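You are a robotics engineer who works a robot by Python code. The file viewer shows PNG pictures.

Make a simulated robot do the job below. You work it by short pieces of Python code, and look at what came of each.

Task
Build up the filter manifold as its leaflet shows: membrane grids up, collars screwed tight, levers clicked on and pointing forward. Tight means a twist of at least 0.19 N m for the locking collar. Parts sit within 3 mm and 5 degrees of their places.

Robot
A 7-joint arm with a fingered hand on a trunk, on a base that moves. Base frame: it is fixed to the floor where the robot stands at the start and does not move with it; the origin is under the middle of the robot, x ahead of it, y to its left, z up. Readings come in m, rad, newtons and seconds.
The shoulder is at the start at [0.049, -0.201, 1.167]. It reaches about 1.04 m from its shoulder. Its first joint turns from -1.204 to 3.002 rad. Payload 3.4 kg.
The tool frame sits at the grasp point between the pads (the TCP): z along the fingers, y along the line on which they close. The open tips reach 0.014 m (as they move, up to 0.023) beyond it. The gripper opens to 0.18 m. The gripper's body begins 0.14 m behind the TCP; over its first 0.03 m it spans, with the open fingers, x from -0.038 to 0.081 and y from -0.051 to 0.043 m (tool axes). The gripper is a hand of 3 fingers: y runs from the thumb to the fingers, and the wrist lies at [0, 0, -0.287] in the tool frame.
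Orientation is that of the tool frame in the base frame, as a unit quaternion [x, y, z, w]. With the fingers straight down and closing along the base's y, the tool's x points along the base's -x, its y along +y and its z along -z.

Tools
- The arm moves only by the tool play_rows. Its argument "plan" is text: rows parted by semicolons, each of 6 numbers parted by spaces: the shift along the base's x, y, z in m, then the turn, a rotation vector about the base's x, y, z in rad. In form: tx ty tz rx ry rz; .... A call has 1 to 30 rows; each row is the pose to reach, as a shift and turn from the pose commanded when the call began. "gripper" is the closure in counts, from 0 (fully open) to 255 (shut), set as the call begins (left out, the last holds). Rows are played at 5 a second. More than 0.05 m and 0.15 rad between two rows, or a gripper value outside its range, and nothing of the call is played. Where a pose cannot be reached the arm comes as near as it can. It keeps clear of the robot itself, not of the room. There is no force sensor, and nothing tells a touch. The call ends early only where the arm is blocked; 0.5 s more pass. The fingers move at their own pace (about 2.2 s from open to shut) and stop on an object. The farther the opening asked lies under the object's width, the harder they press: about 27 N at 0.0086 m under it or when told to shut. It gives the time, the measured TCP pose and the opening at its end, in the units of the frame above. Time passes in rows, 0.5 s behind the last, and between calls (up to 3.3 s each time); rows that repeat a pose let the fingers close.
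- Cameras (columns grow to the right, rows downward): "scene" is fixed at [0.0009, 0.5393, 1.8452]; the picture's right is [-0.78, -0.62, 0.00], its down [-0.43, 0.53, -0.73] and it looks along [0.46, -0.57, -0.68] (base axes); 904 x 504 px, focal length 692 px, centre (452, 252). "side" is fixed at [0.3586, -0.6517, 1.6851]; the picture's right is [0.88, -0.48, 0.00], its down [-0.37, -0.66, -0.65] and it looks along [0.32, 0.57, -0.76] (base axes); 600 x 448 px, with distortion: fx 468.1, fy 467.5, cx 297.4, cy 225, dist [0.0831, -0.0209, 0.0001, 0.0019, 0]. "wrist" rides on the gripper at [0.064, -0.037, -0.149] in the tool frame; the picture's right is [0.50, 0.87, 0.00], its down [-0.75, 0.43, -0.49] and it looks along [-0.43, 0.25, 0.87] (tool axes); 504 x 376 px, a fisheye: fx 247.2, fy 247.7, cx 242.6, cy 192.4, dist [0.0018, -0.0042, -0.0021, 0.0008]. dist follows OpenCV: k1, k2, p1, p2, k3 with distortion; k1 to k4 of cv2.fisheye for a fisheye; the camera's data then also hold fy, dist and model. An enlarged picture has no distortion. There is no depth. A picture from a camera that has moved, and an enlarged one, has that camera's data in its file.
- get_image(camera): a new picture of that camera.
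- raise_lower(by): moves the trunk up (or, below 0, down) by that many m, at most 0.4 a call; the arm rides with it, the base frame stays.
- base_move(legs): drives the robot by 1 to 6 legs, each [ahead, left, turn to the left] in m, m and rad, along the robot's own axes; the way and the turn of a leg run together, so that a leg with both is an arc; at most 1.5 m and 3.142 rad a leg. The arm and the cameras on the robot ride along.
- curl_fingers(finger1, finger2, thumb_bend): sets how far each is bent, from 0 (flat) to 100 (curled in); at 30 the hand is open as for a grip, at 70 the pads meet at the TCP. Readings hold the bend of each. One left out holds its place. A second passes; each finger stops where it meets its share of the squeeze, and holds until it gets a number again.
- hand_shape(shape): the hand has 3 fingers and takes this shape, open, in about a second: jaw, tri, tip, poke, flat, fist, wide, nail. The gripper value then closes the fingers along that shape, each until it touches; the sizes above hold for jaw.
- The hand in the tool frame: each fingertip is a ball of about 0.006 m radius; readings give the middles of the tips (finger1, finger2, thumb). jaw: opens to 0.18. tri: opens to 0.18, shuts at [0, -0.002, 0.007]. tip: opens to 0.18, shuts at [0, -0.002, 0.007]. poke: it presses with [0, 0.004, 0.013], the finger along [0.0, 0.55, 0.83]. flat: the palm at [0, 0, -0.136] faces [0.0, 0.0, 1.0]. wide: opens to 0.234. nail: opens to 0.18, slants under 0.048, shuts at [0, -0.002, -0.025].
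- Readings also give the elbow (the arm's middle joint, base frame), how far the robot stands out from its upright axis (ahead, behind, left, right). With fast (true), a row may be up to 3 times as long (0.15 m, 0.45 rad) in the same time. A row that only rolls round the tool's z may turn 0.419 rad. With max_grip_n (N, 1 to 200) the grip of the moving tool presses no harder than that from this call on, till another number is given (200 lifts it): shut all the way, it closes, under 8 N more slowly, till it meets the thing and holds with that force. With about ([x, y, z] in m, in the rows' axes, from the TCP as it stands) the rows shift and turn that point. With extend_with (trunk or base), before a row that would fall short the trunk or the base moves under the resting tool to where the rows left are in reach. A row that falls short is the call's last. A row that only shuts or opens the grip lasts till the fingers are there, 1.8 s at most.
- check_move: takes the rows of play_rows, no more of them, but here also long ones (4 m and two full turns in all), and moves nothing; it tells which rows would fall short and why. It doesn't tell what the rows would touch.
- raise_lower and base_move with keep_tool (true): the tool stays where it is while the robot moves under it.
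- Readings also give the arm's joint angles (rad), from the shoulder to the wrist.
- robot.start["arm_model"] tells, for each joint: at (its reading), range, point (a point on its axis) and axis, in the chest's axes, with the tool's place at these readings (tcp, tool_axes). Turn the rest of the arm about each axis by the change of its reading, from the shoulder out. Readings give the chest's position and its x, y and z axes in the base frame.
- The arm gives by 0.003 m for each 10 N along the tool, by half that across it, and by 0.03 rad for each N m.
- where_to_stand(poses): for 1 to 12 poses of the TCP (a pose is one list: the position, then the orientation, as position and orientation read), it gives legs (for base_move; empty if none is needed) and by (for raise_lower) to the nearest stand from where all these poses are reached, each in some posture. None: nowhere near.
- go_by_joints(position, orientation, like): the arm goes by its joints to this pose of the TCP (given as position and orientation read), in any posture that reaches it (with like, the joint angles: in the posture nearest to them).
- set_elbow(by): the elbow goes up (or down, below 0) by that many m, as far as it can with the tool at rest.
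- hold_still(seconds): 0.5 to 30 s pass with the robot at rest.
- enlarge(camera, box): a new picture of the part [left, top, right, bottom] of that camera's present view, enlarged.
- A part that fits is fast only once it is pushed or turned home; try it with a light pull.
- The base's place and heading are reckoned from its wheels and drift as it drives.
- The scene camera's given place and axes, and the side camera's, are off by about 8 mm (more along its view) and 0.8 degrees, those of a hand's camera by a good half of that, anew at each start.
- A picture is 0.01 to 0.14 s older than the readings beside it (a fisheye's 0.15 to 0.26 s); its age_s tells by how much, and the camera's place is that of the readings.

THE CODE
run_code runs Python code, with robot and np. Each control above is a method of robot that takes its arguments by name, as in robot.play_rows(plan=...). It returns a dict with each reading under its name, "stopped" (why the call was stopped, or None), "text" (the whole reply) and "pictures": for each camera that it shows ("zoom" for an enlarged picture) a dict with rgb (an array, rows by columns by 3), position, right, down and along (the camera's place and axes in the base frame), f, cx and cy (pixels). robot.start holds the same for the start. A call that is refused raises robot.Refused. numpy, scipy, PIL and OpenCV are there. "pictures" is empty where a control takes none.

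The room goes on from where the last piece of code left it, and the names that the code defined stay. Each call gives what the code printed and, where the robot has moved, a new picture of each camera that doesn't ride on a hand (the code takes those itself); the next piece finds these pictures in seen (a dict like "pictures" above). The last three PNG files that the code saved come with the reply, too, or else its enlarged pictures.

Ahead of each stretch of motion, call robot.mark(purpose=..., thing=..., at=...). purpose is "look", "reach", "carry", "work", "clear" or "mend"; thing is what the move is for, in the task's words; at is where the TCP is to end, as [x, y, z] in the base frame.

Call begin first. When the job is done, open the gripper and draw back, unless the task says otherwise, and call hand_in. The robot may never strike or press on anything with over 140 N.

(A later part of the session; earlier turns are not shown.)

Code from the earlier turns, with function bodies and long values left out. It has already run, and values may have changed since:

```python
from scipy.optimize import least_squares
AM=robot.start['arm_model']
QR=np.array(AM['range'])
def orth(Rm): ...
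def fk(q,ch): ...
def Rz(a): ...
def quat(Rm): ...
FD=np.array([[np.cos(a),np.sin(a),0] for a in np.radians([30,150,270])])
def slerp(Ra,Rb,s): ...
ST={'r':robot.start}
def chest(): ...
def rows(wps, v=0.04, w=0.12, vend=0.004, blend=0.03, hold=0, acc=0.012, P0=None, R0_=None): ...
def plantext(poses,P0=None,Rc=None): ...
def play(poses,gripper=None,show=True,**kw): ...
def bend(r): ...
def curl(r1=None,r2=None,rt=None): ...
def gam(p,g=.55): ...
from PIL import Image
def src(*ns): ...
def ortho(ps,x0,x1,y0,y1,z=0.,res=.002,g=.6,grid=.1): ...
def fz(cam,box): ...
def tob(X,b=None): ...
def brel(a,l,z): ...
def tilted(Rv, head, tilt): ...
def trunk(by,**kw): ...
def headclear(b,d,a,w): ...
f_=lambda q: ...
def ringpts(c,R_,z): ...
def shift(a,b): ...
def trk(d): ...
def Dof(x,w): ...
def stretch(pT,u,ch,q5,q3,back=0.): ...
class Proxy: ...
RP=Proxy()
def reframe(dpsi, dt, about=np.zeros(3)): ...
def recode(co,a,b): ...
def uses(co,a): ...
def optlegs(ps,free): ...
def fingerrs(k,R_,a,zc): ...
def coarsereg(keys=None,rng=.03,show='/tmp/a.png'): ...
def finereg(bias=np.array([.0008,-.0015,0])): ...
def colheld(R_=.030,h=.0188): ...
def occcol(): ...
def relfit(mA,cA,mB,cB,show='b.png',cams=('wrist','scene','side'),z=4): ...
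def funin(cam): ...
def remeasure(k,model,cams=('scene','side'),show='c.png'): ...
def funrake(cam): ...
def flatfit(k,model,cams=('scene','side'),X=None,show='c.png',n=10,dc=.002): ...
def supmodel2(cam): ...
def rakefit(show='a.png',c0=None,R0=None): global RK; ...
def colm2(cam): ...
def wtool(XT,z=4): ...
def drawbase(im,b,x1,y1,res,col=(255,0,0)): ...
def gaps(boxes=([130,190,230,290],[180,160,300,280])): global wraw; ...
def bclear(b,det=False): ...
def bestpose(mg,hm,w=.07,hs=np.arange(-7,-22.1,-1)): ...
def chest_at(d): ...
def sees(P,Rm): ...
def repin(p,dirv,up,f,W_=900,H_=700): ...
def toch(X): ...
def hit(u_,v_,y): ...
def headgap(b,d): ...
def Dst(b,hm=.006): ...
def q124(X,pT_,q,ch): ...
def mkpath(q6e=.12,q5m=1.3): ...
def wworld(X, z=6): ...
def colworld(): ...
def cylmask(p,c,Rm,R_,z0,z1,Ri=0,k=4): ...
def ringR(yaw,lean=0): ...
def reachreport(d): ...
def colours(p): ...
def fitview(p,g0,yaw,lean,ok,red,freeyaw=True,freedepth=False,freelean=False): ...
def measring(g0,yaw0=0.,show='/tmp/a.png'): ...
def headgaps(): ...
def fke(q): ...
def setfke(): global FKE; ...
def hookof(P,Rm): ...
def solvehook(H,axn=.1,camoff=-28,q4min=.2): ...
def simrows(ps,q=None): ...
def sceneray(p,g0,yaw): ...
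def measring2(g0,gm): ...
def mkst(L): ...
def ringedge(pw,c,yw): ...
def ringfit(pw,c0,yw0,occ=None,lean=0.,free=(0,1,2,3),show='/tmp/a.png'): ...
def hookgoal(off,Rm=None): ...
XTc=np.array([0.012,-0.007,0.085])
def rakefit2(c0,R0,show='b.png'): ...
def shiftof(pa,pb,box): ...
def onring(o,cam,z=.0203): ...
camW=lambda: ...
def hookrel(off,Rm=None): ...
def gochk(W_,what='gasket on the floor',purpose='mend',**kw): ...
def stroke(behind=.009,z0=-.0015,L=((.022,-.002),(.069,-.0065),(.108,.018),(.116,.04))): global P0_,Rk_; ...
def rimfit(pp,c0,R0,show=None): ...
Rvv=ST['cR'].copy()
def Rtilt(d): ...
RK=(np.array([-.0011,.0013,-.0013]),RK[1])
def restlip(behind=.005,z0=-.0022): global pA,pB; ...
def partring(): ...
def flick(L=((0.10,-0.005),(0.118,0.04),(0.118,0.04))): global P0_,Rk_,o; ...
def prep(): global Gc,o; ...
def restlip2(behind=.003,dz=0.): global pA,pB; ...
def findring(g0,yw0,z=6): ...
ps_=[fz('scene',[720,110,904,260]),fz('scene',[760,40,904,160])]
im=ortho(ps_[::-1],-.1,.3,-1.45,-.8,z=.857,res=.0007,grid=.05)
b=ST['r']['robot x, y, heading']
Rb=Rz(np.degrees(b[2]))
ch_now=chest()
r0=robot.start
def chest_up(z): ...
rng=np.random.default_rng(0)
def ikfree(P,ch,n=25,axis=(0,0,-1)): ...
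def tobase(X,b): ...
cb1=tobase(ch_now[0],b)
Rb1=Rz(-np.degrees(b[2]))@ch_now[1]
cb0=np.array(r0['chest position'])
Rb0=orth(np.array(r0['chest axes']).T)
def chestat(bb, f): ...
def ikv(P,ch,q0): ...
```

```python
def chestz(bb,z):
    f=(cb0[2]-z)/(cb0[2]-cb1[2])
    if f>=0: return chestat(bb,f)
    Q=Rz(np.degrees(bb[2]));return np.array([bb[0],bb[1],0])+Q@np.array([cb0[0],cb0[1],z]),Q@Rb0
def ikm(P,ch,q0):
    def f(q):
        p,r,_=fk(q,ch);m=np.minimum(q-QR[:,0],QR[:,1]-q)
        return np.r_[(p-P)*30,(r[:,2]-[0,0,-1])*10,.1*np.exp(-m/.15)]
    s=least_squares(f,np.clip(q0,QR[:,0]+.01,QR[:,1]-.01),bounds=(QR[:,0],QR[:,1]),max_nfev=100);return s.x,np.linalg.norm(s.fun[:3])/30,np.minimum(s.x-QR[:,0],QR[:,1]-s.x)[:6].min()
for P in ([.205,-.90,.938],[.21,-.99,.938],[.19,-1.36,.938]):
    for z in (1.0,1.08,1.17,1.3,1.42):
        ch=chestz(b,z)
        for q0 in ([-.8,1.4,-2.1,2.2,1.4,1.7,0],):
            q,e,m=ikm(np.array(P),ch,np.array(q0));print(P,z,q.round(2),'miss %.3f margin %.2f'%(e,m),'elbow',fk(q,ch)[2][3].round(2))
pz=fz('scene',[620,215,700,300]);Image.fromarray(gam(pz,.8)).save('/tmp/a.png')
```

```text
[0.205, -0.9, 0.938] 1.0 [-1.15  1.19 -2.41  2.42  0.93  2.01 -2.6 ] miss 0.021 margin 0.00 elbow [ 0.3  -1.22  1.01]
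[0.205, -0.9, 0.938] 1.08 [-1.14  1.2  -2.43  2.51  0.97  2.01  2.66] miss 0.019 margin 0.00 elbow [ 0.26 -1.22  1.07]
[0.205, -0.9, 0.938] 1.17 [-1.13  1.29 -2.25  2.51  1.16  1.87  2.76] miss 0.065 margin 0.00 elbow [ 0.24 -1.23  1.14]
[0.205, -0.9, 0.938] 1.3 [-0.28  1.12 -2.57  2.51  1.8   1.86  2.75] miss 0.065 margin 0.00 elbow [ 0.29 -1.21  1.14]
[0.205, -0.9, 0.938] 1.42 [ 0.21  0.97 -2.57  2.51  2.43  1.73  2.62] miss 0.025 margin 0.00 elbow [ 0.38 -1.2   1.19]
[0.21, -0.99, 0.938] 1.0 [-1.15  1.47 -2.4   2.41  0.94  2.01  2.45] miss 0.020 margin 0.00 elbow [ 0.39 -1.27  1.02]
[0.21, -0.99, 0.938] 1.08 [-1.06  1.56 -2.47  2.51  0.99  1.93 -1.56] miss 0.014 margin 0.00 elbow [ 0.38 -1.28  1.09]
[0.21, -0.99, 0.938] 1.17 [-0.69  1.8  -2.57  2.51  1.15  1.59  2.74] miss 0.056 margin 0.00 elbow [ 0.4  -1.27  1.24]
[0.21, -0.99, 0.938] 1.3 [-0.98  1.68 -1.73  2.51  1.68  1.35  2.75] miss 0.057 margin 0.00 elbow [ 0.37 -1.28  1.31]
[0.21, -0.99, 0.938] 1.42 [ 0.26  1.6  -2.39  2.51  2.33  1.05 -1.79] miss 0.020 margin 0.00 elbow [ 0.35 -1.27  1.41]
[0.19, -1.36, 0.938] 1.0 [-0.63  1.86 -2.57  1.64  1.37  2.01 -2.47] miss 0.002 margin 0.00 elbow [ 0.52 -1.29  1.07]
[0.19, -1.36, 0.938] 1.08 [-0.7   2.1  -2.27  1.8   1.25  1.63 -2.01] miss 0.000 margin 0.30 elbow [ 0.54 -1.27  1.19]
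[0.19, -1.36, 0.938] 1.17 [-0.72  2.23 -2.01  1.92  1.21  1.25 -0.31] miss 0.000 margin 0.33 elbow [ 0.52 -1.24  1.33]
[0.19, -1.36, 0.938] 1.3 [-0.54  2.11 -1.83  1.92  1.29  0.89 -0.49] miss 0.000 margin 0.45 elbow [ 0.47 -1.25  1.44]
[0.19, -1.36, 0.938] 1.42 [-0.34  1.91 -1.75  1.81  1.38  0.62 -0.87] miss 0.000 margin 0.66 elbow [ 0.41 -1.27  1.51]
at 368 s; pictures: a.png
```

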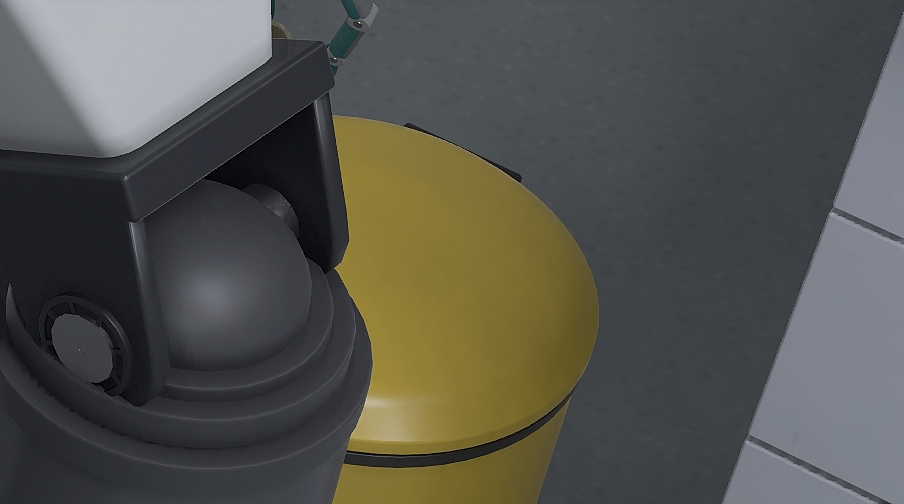

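```python
def azf2(Rm): d=Rm@FD[1];return np.degrees(np.arctan2(d[1],d[0]))
print(azf2(Rvv),azf2(ST['cR']))
q=np.array(ST['r']['joint angles'])
S1=np.array([.785,-1.07,.0767+.0008])
for az in (65,30,0,-30):
    Rm=Rz(az-azf2(Rvv))@Rvv
    W_=[(np.array([.775,-1.25,.17]),slerp(ST['cR'],Rm,.7)),(S1+[0,0,.05],Rm),(S1,Rm)]
    ps_=rows(W_,v=.04);r=RP.check_move(plan=plantext(ps_));qq,e=simrows(ps_)
    print(az,len(ps_),r['text'][:100].split('\n')[0],qq.round(2),round(e,3),fk(qq,chest())[2][3].round(2))
# from the stand on the way out
b2=np.array([.28,-.605,-.14]);print(bclear(b2,True))
for f in (.8,1):
    ch=chestat(b2,f);qq,e,m=ikm(S1-[.017,.012,0],ch,np.array([.5,.8,-.6,1.2,.8,-.5,-1.]));J=fk(qq,ch)[2];print(f,qq.round(2),round(e,3),round(m,2),'sh',J[1].round(3),'el',J[3].round(2))
```

```text
65.5164126007127 64.18532658252167
65 15 every row is in reach [ 0.42  0.69 -0.84  1.5   0.43 -0.93 -1.64] 0.0 [ 0.51 -1.14  0.6 ]
30 15 every row is in reach [ 0.36  0.61 -0.7   1.5   0.38 -0.99 -1.13] 0.0 [ 0.49 -1.11  0.59]
0 17 every row is in reach [ 0.31  0.52 -0.56  1.49  0.33 -1.04 -0.71] 0.0 [ 0.48 -1.08  0.57]
-30 20 every row is in reach [ 0.28  0.42 -0.43  1.47  0.28 -1.09 -0.31] 0.0 [ 0.48 -1.05  0.56]
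{'cab': 0.035, 'bench': 0.063, 'plinth': 0.091, 'hand': 0.075, 'binw': 0.078, 'bin': 0.149, 'pedal': 0.024, 'wall': 0.406}
0.8 [ 1.02  0.44 -1.57  0.51  1.46 -0.58  0.6 ] 0.0 0.48 sh [ 0.397 -0.822  0.965] el [ 0.58 -0.98  0.66]
1 [ 0.79  0.64 -0.91  1.06  0.81 -0.88  0.9 ] 0.0 1.02 sh [ 0.421 -0.825  0.915] el [ 0.5  -1.05  0.61]
at 368 s; pictures: scene, side
```

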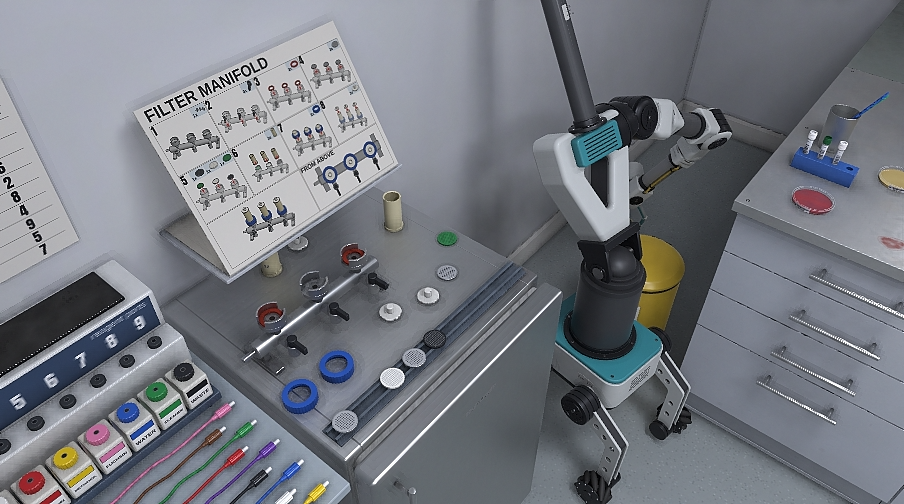

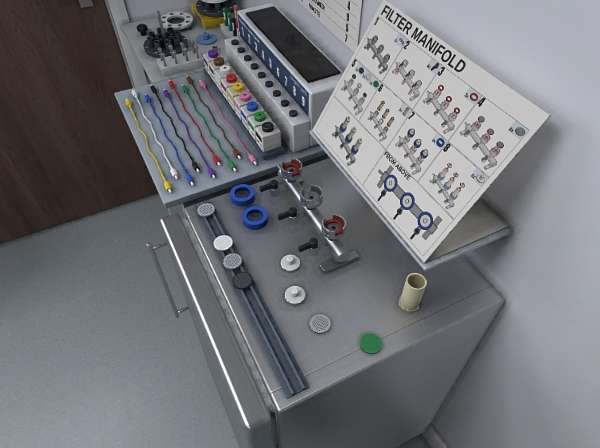

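```python
BINC=np.array([.493,-1.06])
def armgap(q=None,ch=None,binc=None):
    q=np.array(ST['r']['joint angles']) if q is None else q;ch=chest() if ch is None else ch;binc=BINC if binc is None else binc
    P_,R_,J=fk(q,ch);seg=[(J[1],J[2],.06),(J[2],J[3],.055),(J[3],J[4],.055),(J[4],J[5],.045),(J[5],J[6],.05),(J[6],P_-R_[:,2]*.07,.055)]
    g=[];gb=[]
    for a,c,r in seg:
        X=a+(c-a)*np.linspace(0,1,12)[:,None]
        g.append((np.hypot(np.maximum(np.linalg.norm(X[:,:2]-binc,axis=1)-.124,0),np.maximum(X[:,2]-.375,0))-r).min())
        gb.append((np.sqrt(np.maximum(X[:,0]-.25,0)**2+np.maximum(X[:,1]+.84,0)**2+np.maximum(X[:,2]-.86,0)**2)-r).min())
    return 'bin %.3f bench %.3f elbow %s'%(min(g),min(gb),J[3].round(2))
Rm=Rz(30-azf2(Rvv))@Rvv
ok=gochk([(np.array([.77,-1.27,.17]),slerp(ST['cR'],Rm,.65)),(S1+[0,-.05,.075],Rm)],what='funnel',purpose='mend',v=.04,blend=.05)
print(armgap(),ST['r']['trunk travel left (down, up)'])
setfke();qq,e=simrows(rows([(S1+[0,0,.03],Rm),(S1,Rm)]));print(armgap(qq))
w=RP.get_image(camera='wrist')['pictures']['wrist'];Image.fromarray(gam(w,.6)).resize((1008,752),Image.BICUBIC).save('/tmp/b.png')
```

```text
t 370.4 stop None P [ 0.7838 -1.1179  0.1561] open 0.024 bend [62.0, 62.0, 63.0] q [0.29, 0.79, -0.6, 1.74, 0.49, -1.09, -1.13] | err mm [-1.2  2.1  3.6] deg [0.06 0.27 0.06]
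bin 0.099 bench 0.167 elbow [ 0.47 -1.16  0.63] [-0.031, 0.512]
bin 0.039 bench 0.188 elbow [ 0.49 -1.11  0.59]
at 370 s; pictures: scene, side, b.png
```

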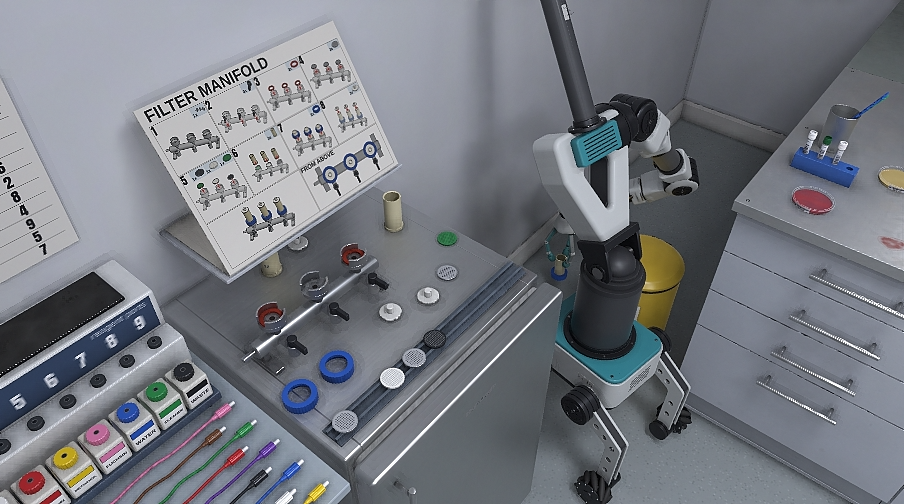

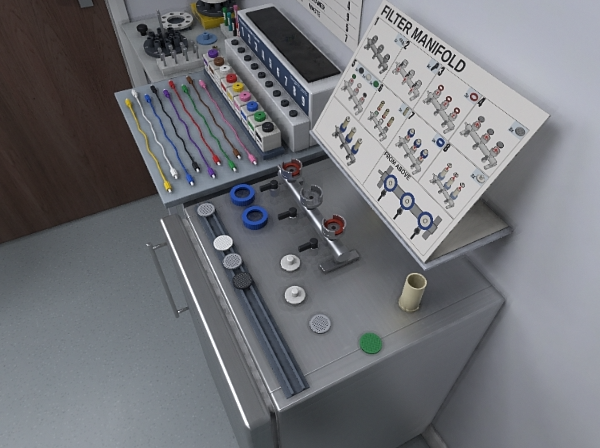

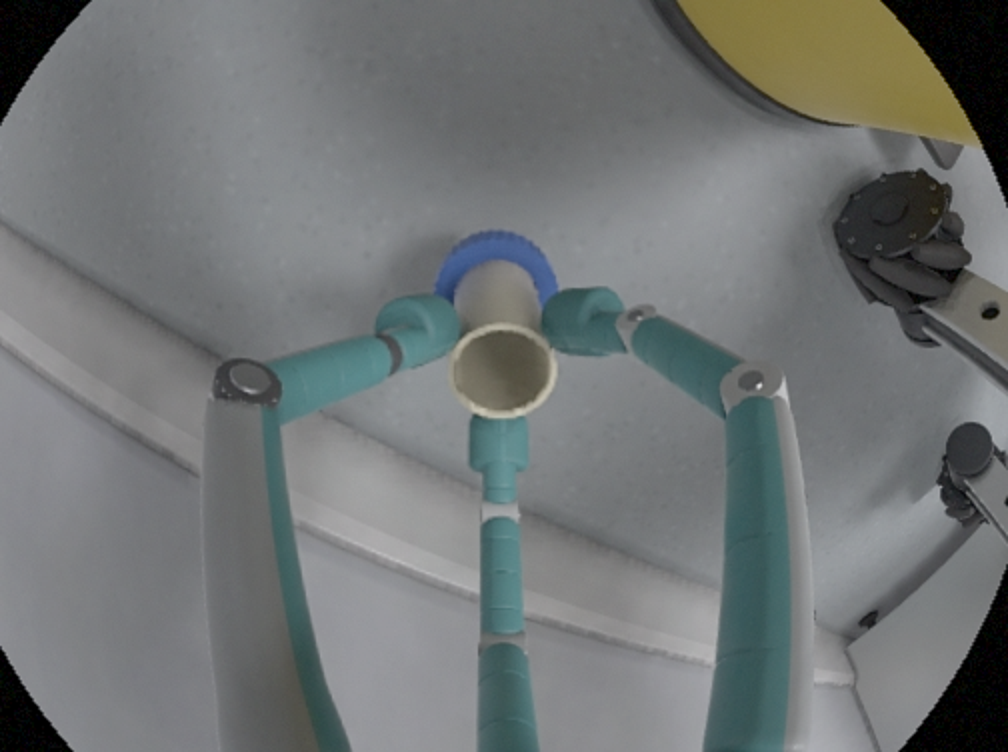

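```python
S1=np.array([.795,-1.105,.0795]);pE=wtool(XTc,6)
ok=gochk([(S1+[0,0,.03],Rm),(S1,Rm)],what='funnel',purpose='mend',v=.02,acc=.008,vend=.002,blend=.015)
print(armgap())
pF=wtool(XTc,6);a,b_=gam(pE,.55),gam(pF,.55)
Image.fromarray(np.hstack([b_,np.clip(128+(b_.astype(int)-a)*2,0,255).astype(np.uint8)])).resize((1200,600),Image.BICUBIC).save('/tmp/a.png')
print('rim',shiftof(pE,pF,(200,415,350,490)),'collar',shiftof(pE,pF,(150,190,380,280)))
```

```text
t 372.3 stop None P [ 0.7941 -1.1016  0.0831] open 0.024 bend [62.0, 62.0, 63.0] q [0.39, 0.64, -0.68, 1.47, 0.45, -0.97, -1.19] | err mm [-0.9  3.4  3.6] deg [0.06 0.27 0.17]
bin 0.052 bench 0.198 elbow [ 0.5  -1.12  0.6 ]
rim [0.22 0.04] collar [0.54 3.43]
at 372 s; pictures: scene, side, a.png
```

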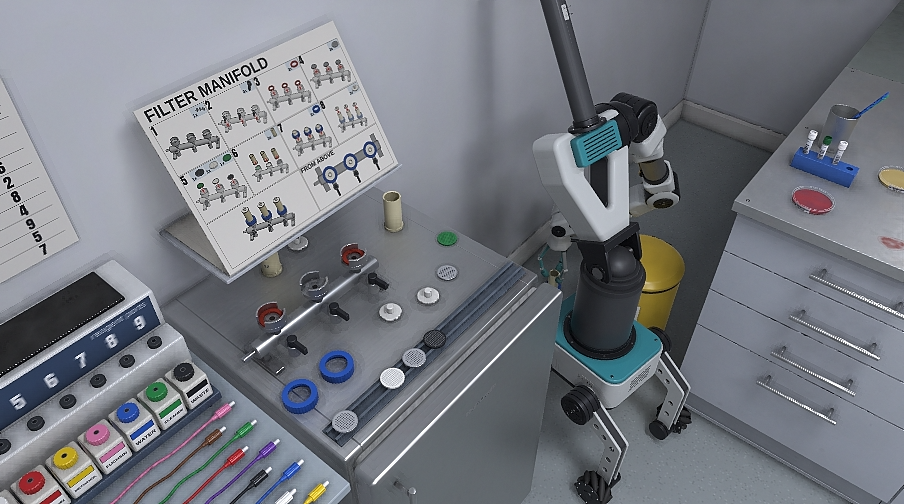

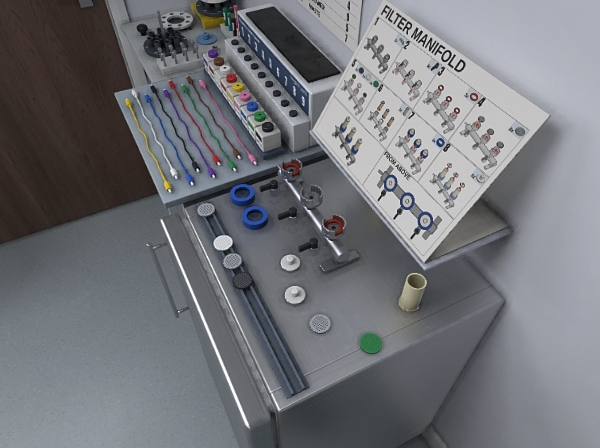

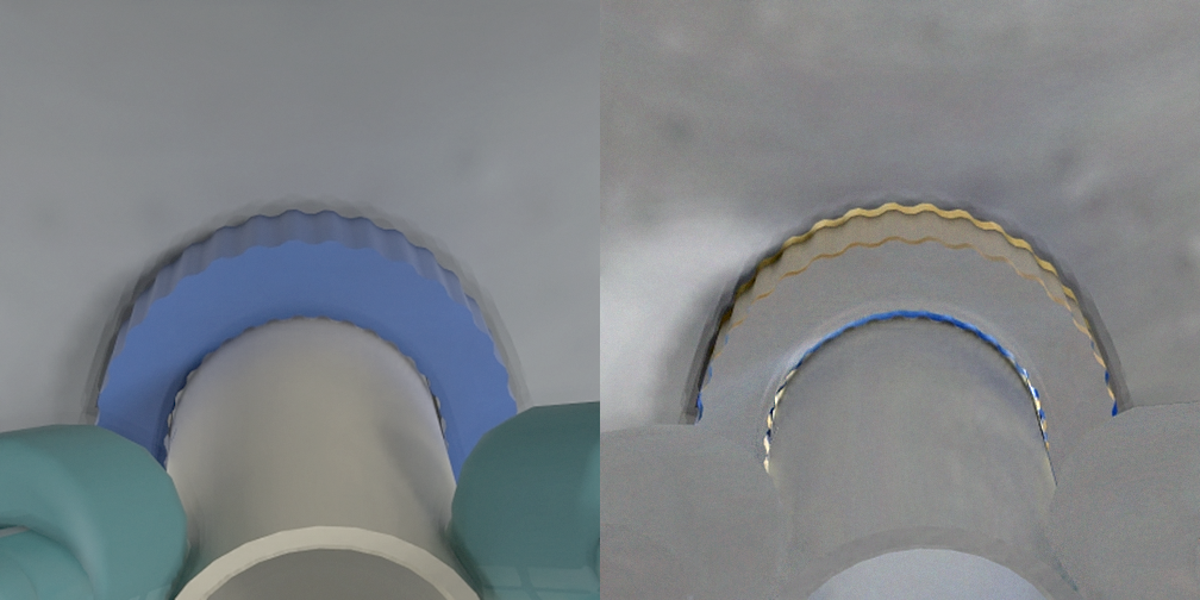

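```python
ok=gochk([(ST['cP']+[0,0,-.0023],ST['cR'])],what='funnel',purpose='mend',v=.003,acc=.003,vend=.002)
RP.mark(purpose='clear',thing='funnel',at=[float(x) for x in ST['cP']+[0,0,.05]])
curl(.03,.03,.03)
of=rimfit(wtool(np.array([0,0,.005]),z=4.5),np.array([-.001,.001,-.001]),RK[1],show='/tmp/a.png');print(of)
FUN1R=ST['P']+ST['R']@(of[0]/1000);print('funnel top (reading frame)',FUN1R,'truth z - cP',.0825+of[0][2]/1000-ST['cP'][2])
gy=5.9;nv=Rz(gy)@np.array([1.,0,0]);yv=Rz(gy)@np.array([0,1.,0])
def pinchR(t): z=-np.cos(np.radians(t))*np.array([0,0,1.])-np.sin(np.radians(t))*yv;return np.c_[np.cross(nv,z),nv,z]
Rp=pinchR(10);Gc=np.array([.6174,-1.4003,.02115]);dE=np.array([0,.002,.0038])
Pp=Gc-Rp@np.array([0,-.0083,.0075+.0165])-dE
W_=[(ST['cP']+[0,0,.06],ST['cR']),(np.array([.75,-1.27,.15]),slerp(ST['cR'],Rp,.5)),(Pp-Rp[:,2]*.075,Rp),(Pp-Rp[:,2]*.04,Rp)]
ps_=rows(W_,v=.04,blend=.04);r=RP.check_move(plan=plantext(ps_+[(Pp,Rp)]));print(r['text'][:100]);setfke()
for k in (len(ps_)//3,len(ps_)//2,2*len(ps_)//3,len(ps_)+1):
    qq,e=simrows((ps_+[(Pp,Rp)])[:k]);print(qq.round(2),round(e,3),armgap(qq))
```

```text
t 373.4 stop None P [ 0.7953 -1.1031  0.081 ] open 0.024 bend [62.0, 62.0, 63.0] q [0.39, 0.64, -0.68, 1.46, 0.45, -0.97, -1.2] | err mm [0.3 1.9 3.8] deg [0.06 0.27 0.06]
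t 374.4 stop None P [ 0.795  -1.1029  0.081 ] open 0.04 bend [59.0, 59.0, 59.0] q [0.39, 0.64, -0.68, 1.45, 0.45, -0.97, -1.2] | err mm [0.  2.1 3.8] deg [0.06 0.27 0.06]
{'finger1': 59.6, 'finger2': 59.6, 'thumb_bend': 59.6} (array([0.0326, 0.0328, 0.0317]), array([0.0084, 0.0074, 0.0083]))
(array([ 0.06, -0.36, -2.96]), 174, np.float64(0.42))
funnel top (reading frame) [ 0.7949 -1.1032  0.084 ] truth z - cP 0.002339999999999981
every row is in reach
fingertips at the last pose, as now bent (base frame): [[0.64, -1.369, 0.032],
[ 0.22  0.77 -0.45  1.63  0.51 -1.01 -0.93] 0.0 bin 0.091 bench 0.152 elbow [ 0.46 -1.16  0.64]
[ 0.16  0.77 -0.28  1.56  0.56 -0.96 -0.76] 0.0 bin 0.101 bench 0.137 elbow [ 0.44 -1.16  0.64]
[ 0.08  0.73 -0.13  1.45  0.57 -0.89 -0.6 ] 0.0 bin 0.089 bench 0.116 elbow [ 0.42 -1.15  0.64]
[ 0.37  0.6  -0.12  0.76  0.71 -0.61 -0.66] 0.001 bin 0.048 bench 0.199 elbow [ 0.5  -1.12  0.6 ]
at 374 s; pictures: scene, side, a.png
```

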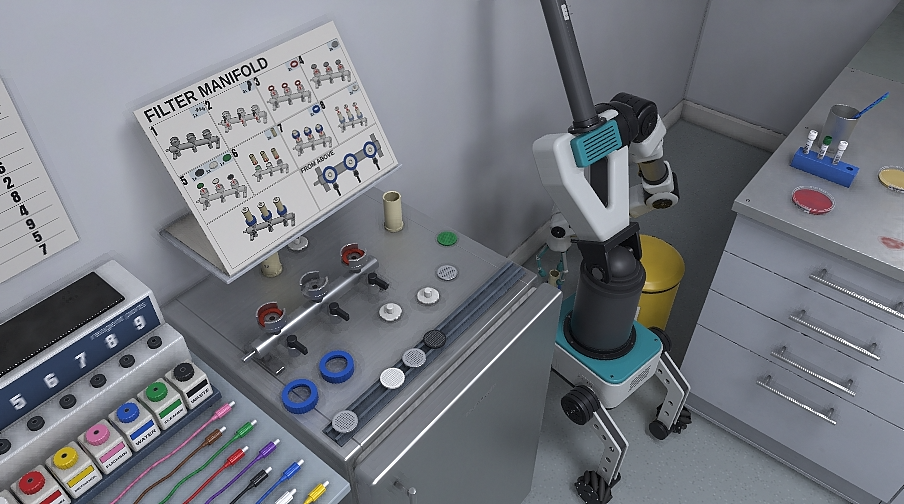

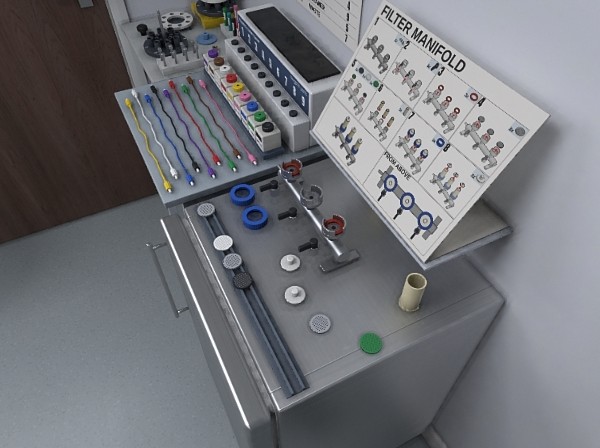

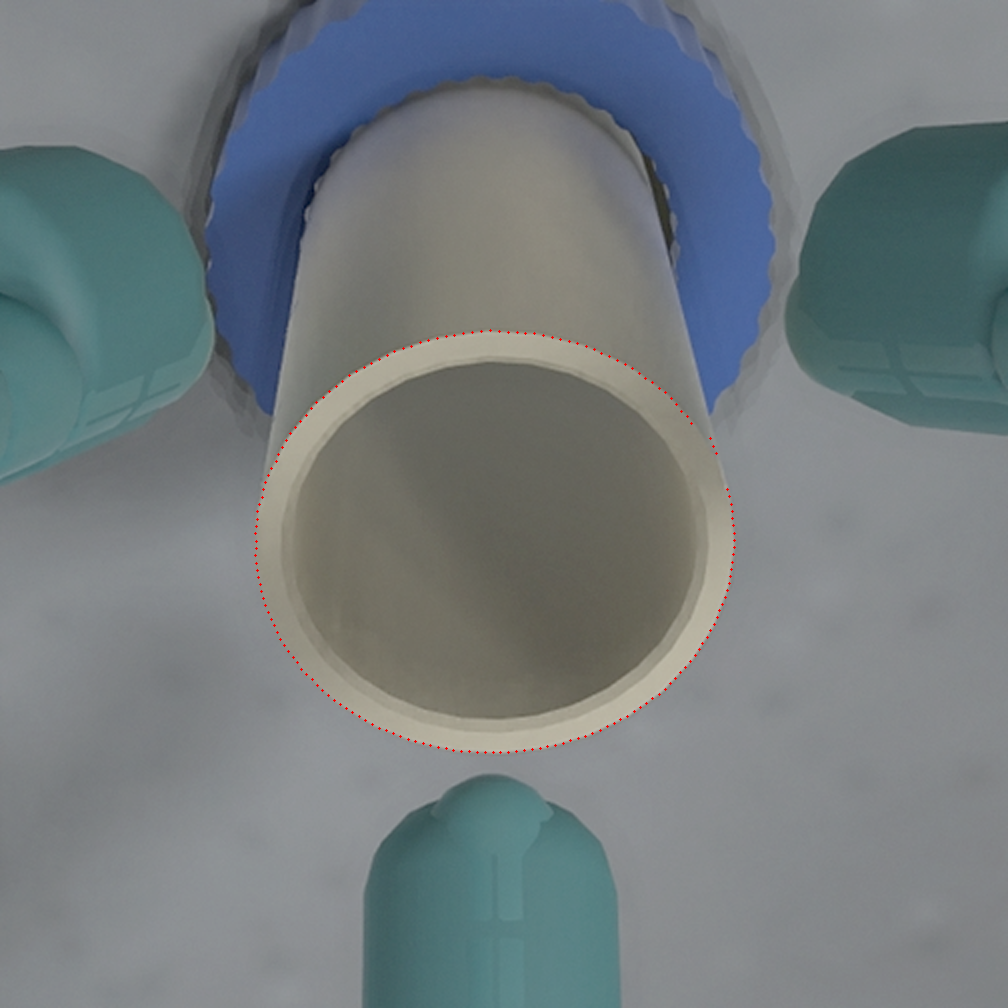

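```python
RP.mark(purpose='reach',thing='gasket on the floor',at=[float(x) for x in Pp])
play(ps_);print(armgap())
def ringtool(c0,yaw0=0):
    # ring in the tool frame (z down, ring normal = tool y)
    o=findring(c0,gy,4)
    if o is None: return
    c=ST['R'].T@(o[0]-ST['P']);n=ST['R'].T@ringR(o[1],o[2])[:,2];print('in tool',(c*1000).round(1),'normal',n.round(3),'reading-cP',((ST['P']-ST['cP'])*1000).round(1));return o,c,n
ot=ringtool(Gc)
```

```text
t 379.2 stop None P [ 0.6253 -1.3881  0.0834] open 0.0399 bend [59.0, 59.0, 59.0] q [0.18, 0.65, -0.04, 1.08, 0.64, -0.74, -0.5] | err mm [0.8 2.3 3. ] deg [0.4  0.27 0.27]
bin 0.067 bench 0.139 elbow [ 0.44 -1.13  0.62]
ring [ 0.6153 -1.4026  0.0215] yaw 5.6 lean -0.2 n 118 rms 0.10
in tool [ -2.9 -11.2  63.3] normal [-0.011  1.    -0.006] reading-cP [0.8 2.3 3. ]
at 379 s; pictures: scene, side, a.png
```

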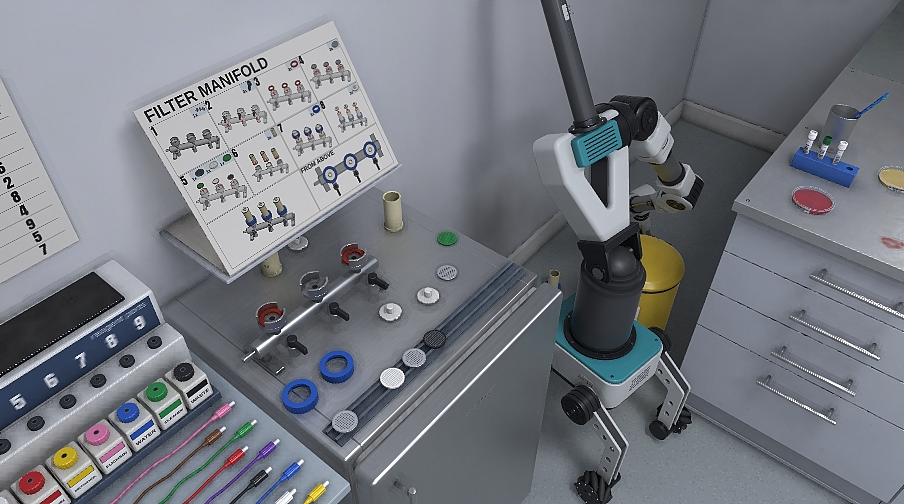

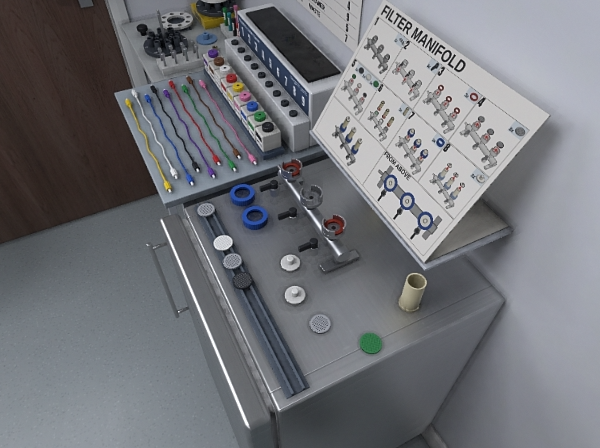

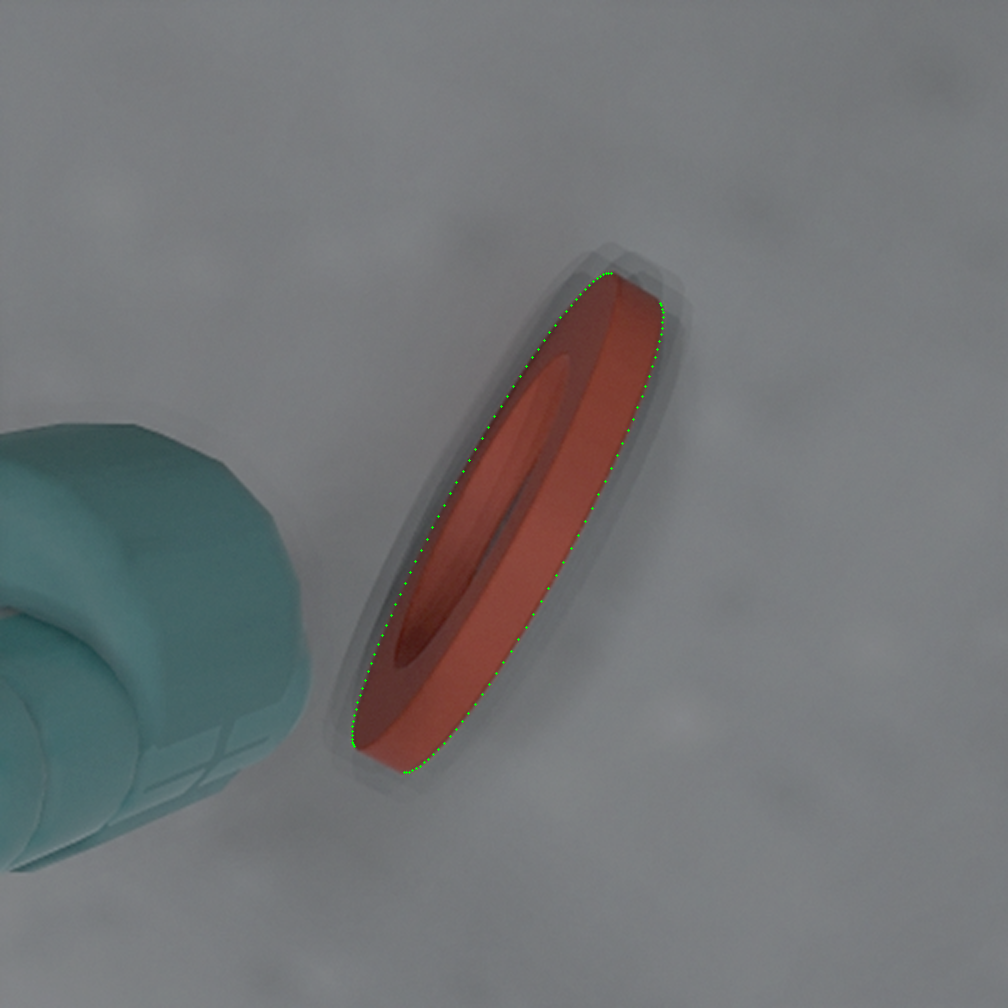

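```python
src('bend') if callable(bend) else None
curl(.0075,.0075,.026)
print(ST['r']['fingertips'])
goal=np.array([0,-.0095,.029]);Pn=ST['cP']+ST['R']@(ot[1]-goal)
setfke();qq,e=simrows(rows([(Pn+ST['R'][:,2]*.005,ST['cR'])]));print(qq.round(2),armgap(qq))
w=wtool(np.array([0,-.005,.02]),3);Image.fromarray(gam(w,.6)).resize((1008,1008),Image.BICUBIC).save('/tmp/b.png')
```

```text
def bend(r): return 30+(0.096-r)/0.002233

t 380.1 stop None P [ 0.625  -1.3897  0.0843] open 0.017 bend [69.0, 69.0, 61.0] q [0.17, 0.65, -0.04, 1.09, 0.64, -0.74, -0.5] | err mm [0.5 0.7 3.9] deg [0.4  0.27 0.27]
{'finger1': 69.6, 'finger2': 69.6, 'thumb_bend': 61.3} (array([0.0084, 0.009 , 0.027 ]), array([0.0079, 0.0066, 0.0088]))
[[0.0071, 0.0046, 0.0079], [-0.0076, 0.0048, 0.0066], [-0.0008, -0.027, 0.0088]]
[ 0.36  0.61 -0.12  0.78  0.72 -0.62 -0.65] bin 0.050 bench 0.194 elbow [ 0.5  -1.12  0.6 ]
at 380 s; pictures: scene, side, b.png
```

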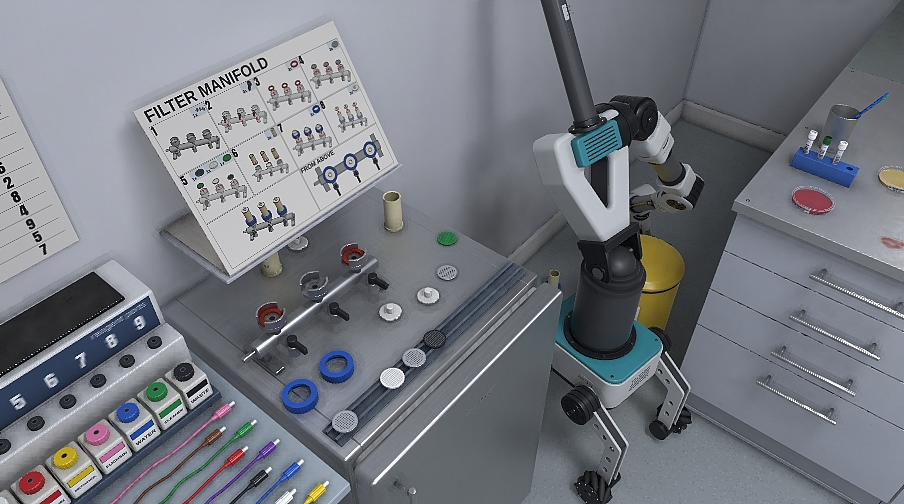

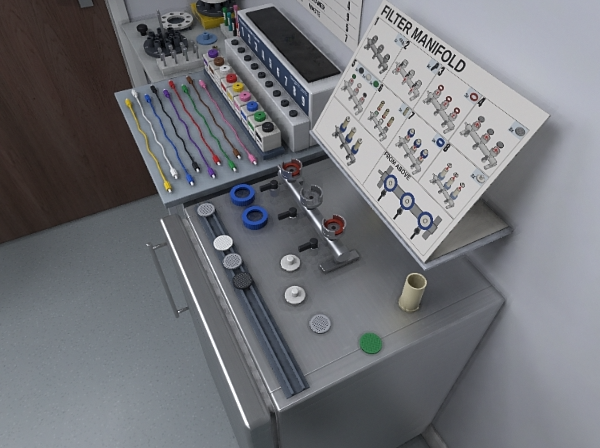

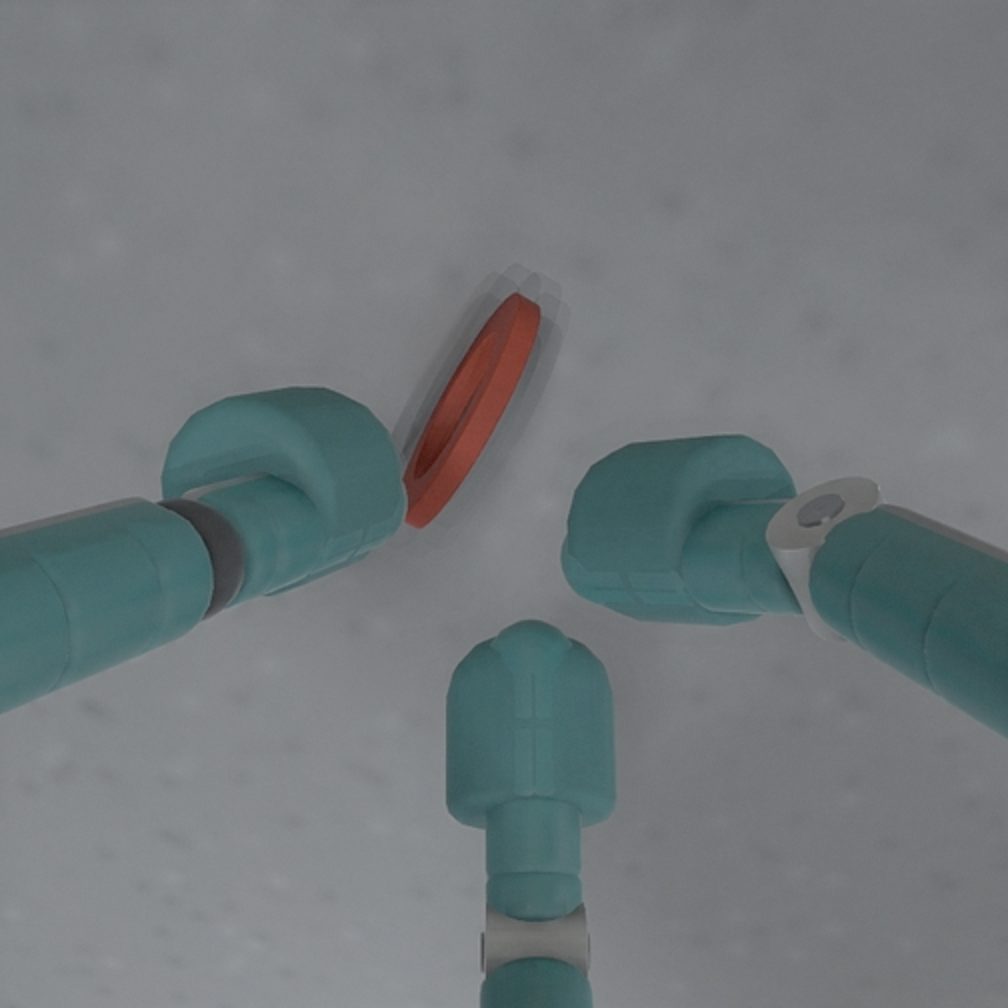

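```python
goal=np.array([0,-.0120,.026]);Pn=ST['cP']+ST['R']@(ot[1]-goal)
ok=gochk([(Pn-ST['cR'][:,2]*.018,ST['cR']),(Pn,ST['cR'])],purpose='reach',v=.01,acc=.006,vend=.002,blend=.004)
print(armgap());Gc=ot[0][0]
ot=ringtool(Gc)
w=wtool(np.array([0,-.005,.02]),4);Image.fromarray(gam(w,.6)).resize((1008,1008),Image.BICUBIC).save('/tmp/b.png')
```

```text
t 381.8 stop None P [ 0.6269 -1.398   0.047 ] open 0.0169 bend [69.0, 69.0, 61.0] q [0.34, 0.62, -0.12, 0.81, 0.72, -0.64, -0.64] | err mm [0.8 1.3 2.9] deg [0.48 0.19 0.28]
bin 0.054 bench 0.191 elbow [ 0.5  -1.13  0.6 ]
ring [ 0.6163 -1.4033  0.0202] yaw 5.6 lean -0.2 n 118 rms 0.14
in tool [  0.3 -11.   27.2] normal [-0.012  1.    -0.004] reading-cP [0.8 1.3 2.9]
at 382 s; pictures: scene, side, a.png, b.png
```

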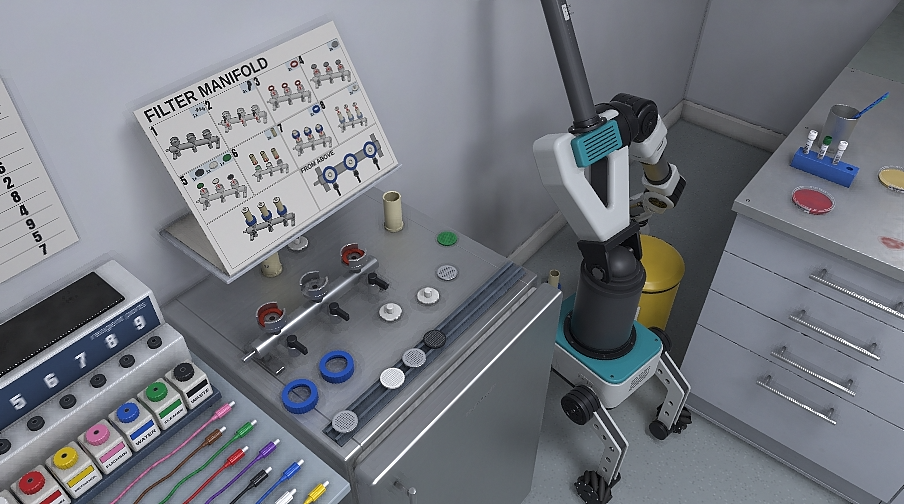

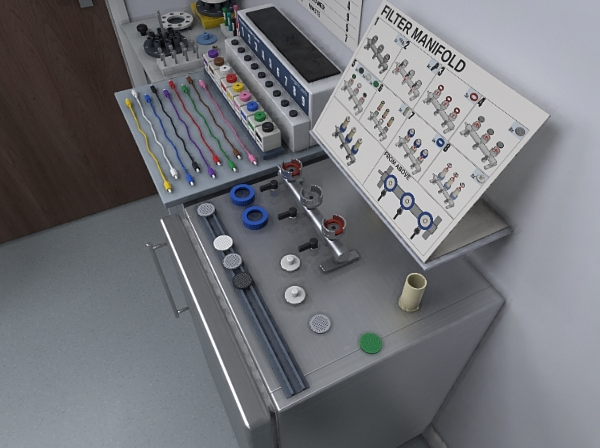

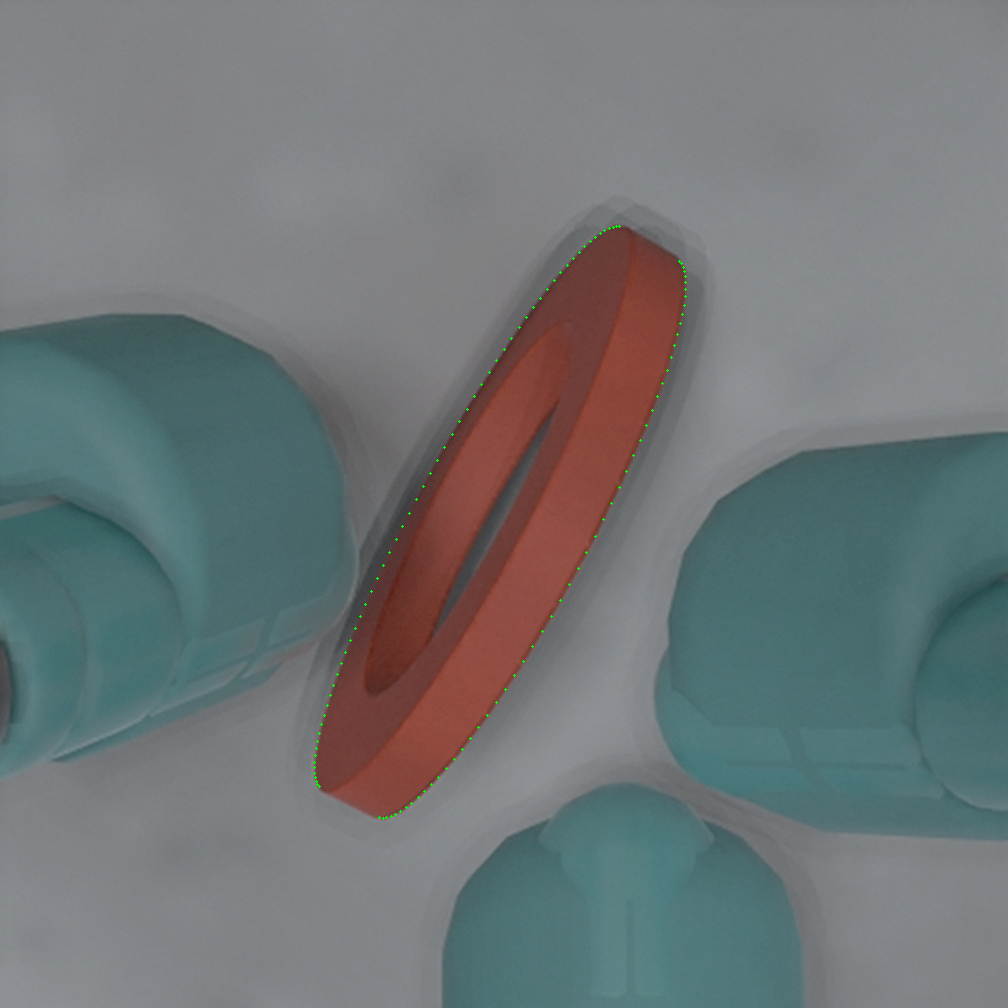

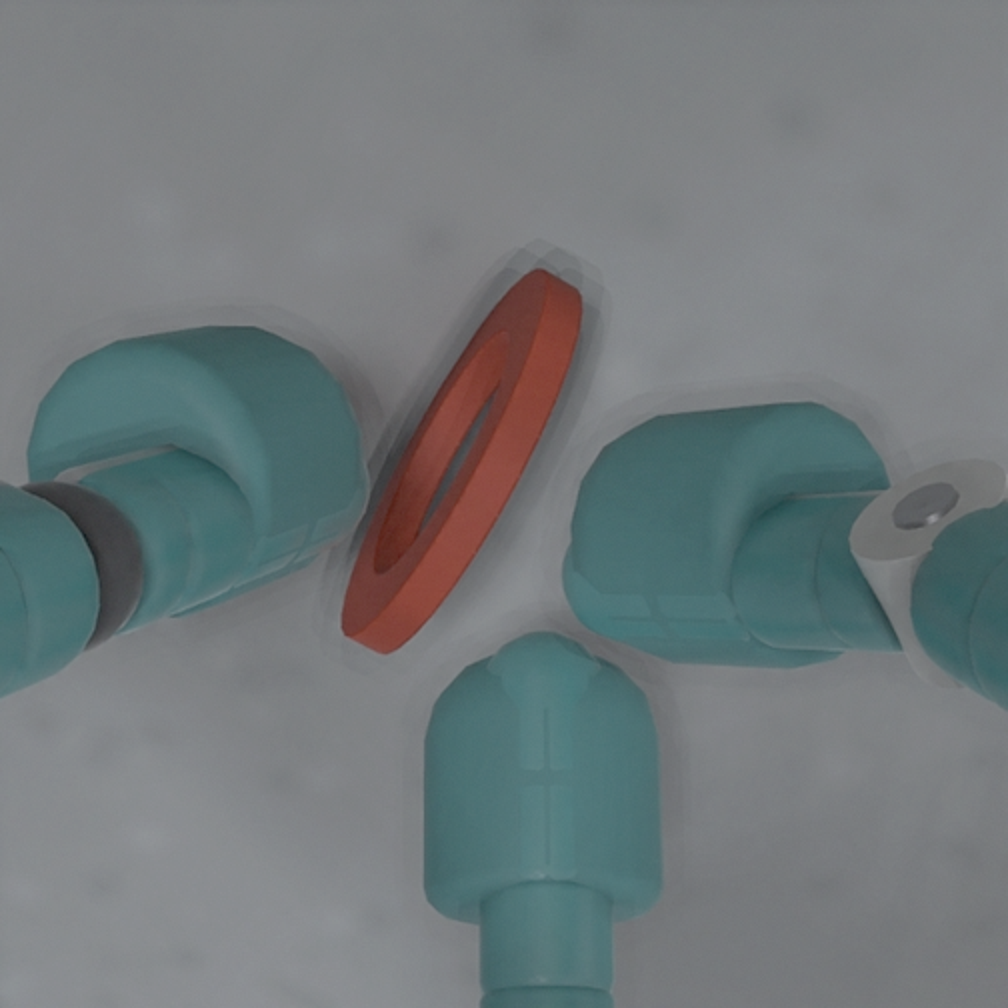

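```python
goal=np.array([0,-.0066,.0233]);Pn=ST['cP']+ST['R']@(ot[1]-goal)
ok=gochk([(Pn,ST['cR'])],purpose='reach',v=.003,acc=.003,vend=.002)
ot=ringtool(ot[0][0])
if ot is not None and abs(ot[0][2])<2 and np.linalg.norm(ot[1]-goal)<.003:
    curl(None,None,.0085);print(ST['r']['fingertips'])
    ot2=ringtool(ot[0][0])
w=wtool(np.array([0,-.005,.02]),4);Image.fromarray(gam(w,.6)).resize((1008,1008),Image.BICUBIC).save('/tmp/b.png')
```

```text
t 382.7 stop None P [ 0.6215 -1.3979  0.0428] open 0.0169 bend [69.0, 69.0, 61.0] q [0.35, 0.62, -0.13, 0.79, 0.73, -0.63, -0.65] | err mm [-0.2  2.2  2.6] deg [0.48 0.35 0.26]
ring [ 0.6131 -1.4018  0.0198] yaw 5.6 lean -0.1 n 118 rms 0.13
in tool [ 0.9 -8.6 23.3] normal [-0.01   1.    -0.005] reading-cP [-0.2  2.2  2.6]
t 384.0 stop None P [ 0.6216 -1.3978  0.0428] open 0.0002 bend [69.0, 69.0, 69.0] q [0.35, 0.62, -0.13, 0.79, 0.73, -0.63, -0.65] | err mm [-0.1  2.3  2.6] deg [0.48 0.35 0.26]
{'thumb_bend': 69.2} (array([0.0094, 0.0085, 0.008 ]), array([0.0076, 0.007 , 0.0064]))
[[0.008, 0.0049, 0.0076], [-0.0069, 0.005, 0.007], [0.0003, -0.008, 0.0064]]
ring [ 0.6201 -1.401   0.021 ] yaw 7.4 lean 3.6 n 37 rms 0.14
in tool [ 0.6 -1.7 22. ] normal [0.031 0.998 0.053] reading-cP [-0.1  2.3  2.6]
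at 384 s; pictures: scene, side, a.png, b.png
```

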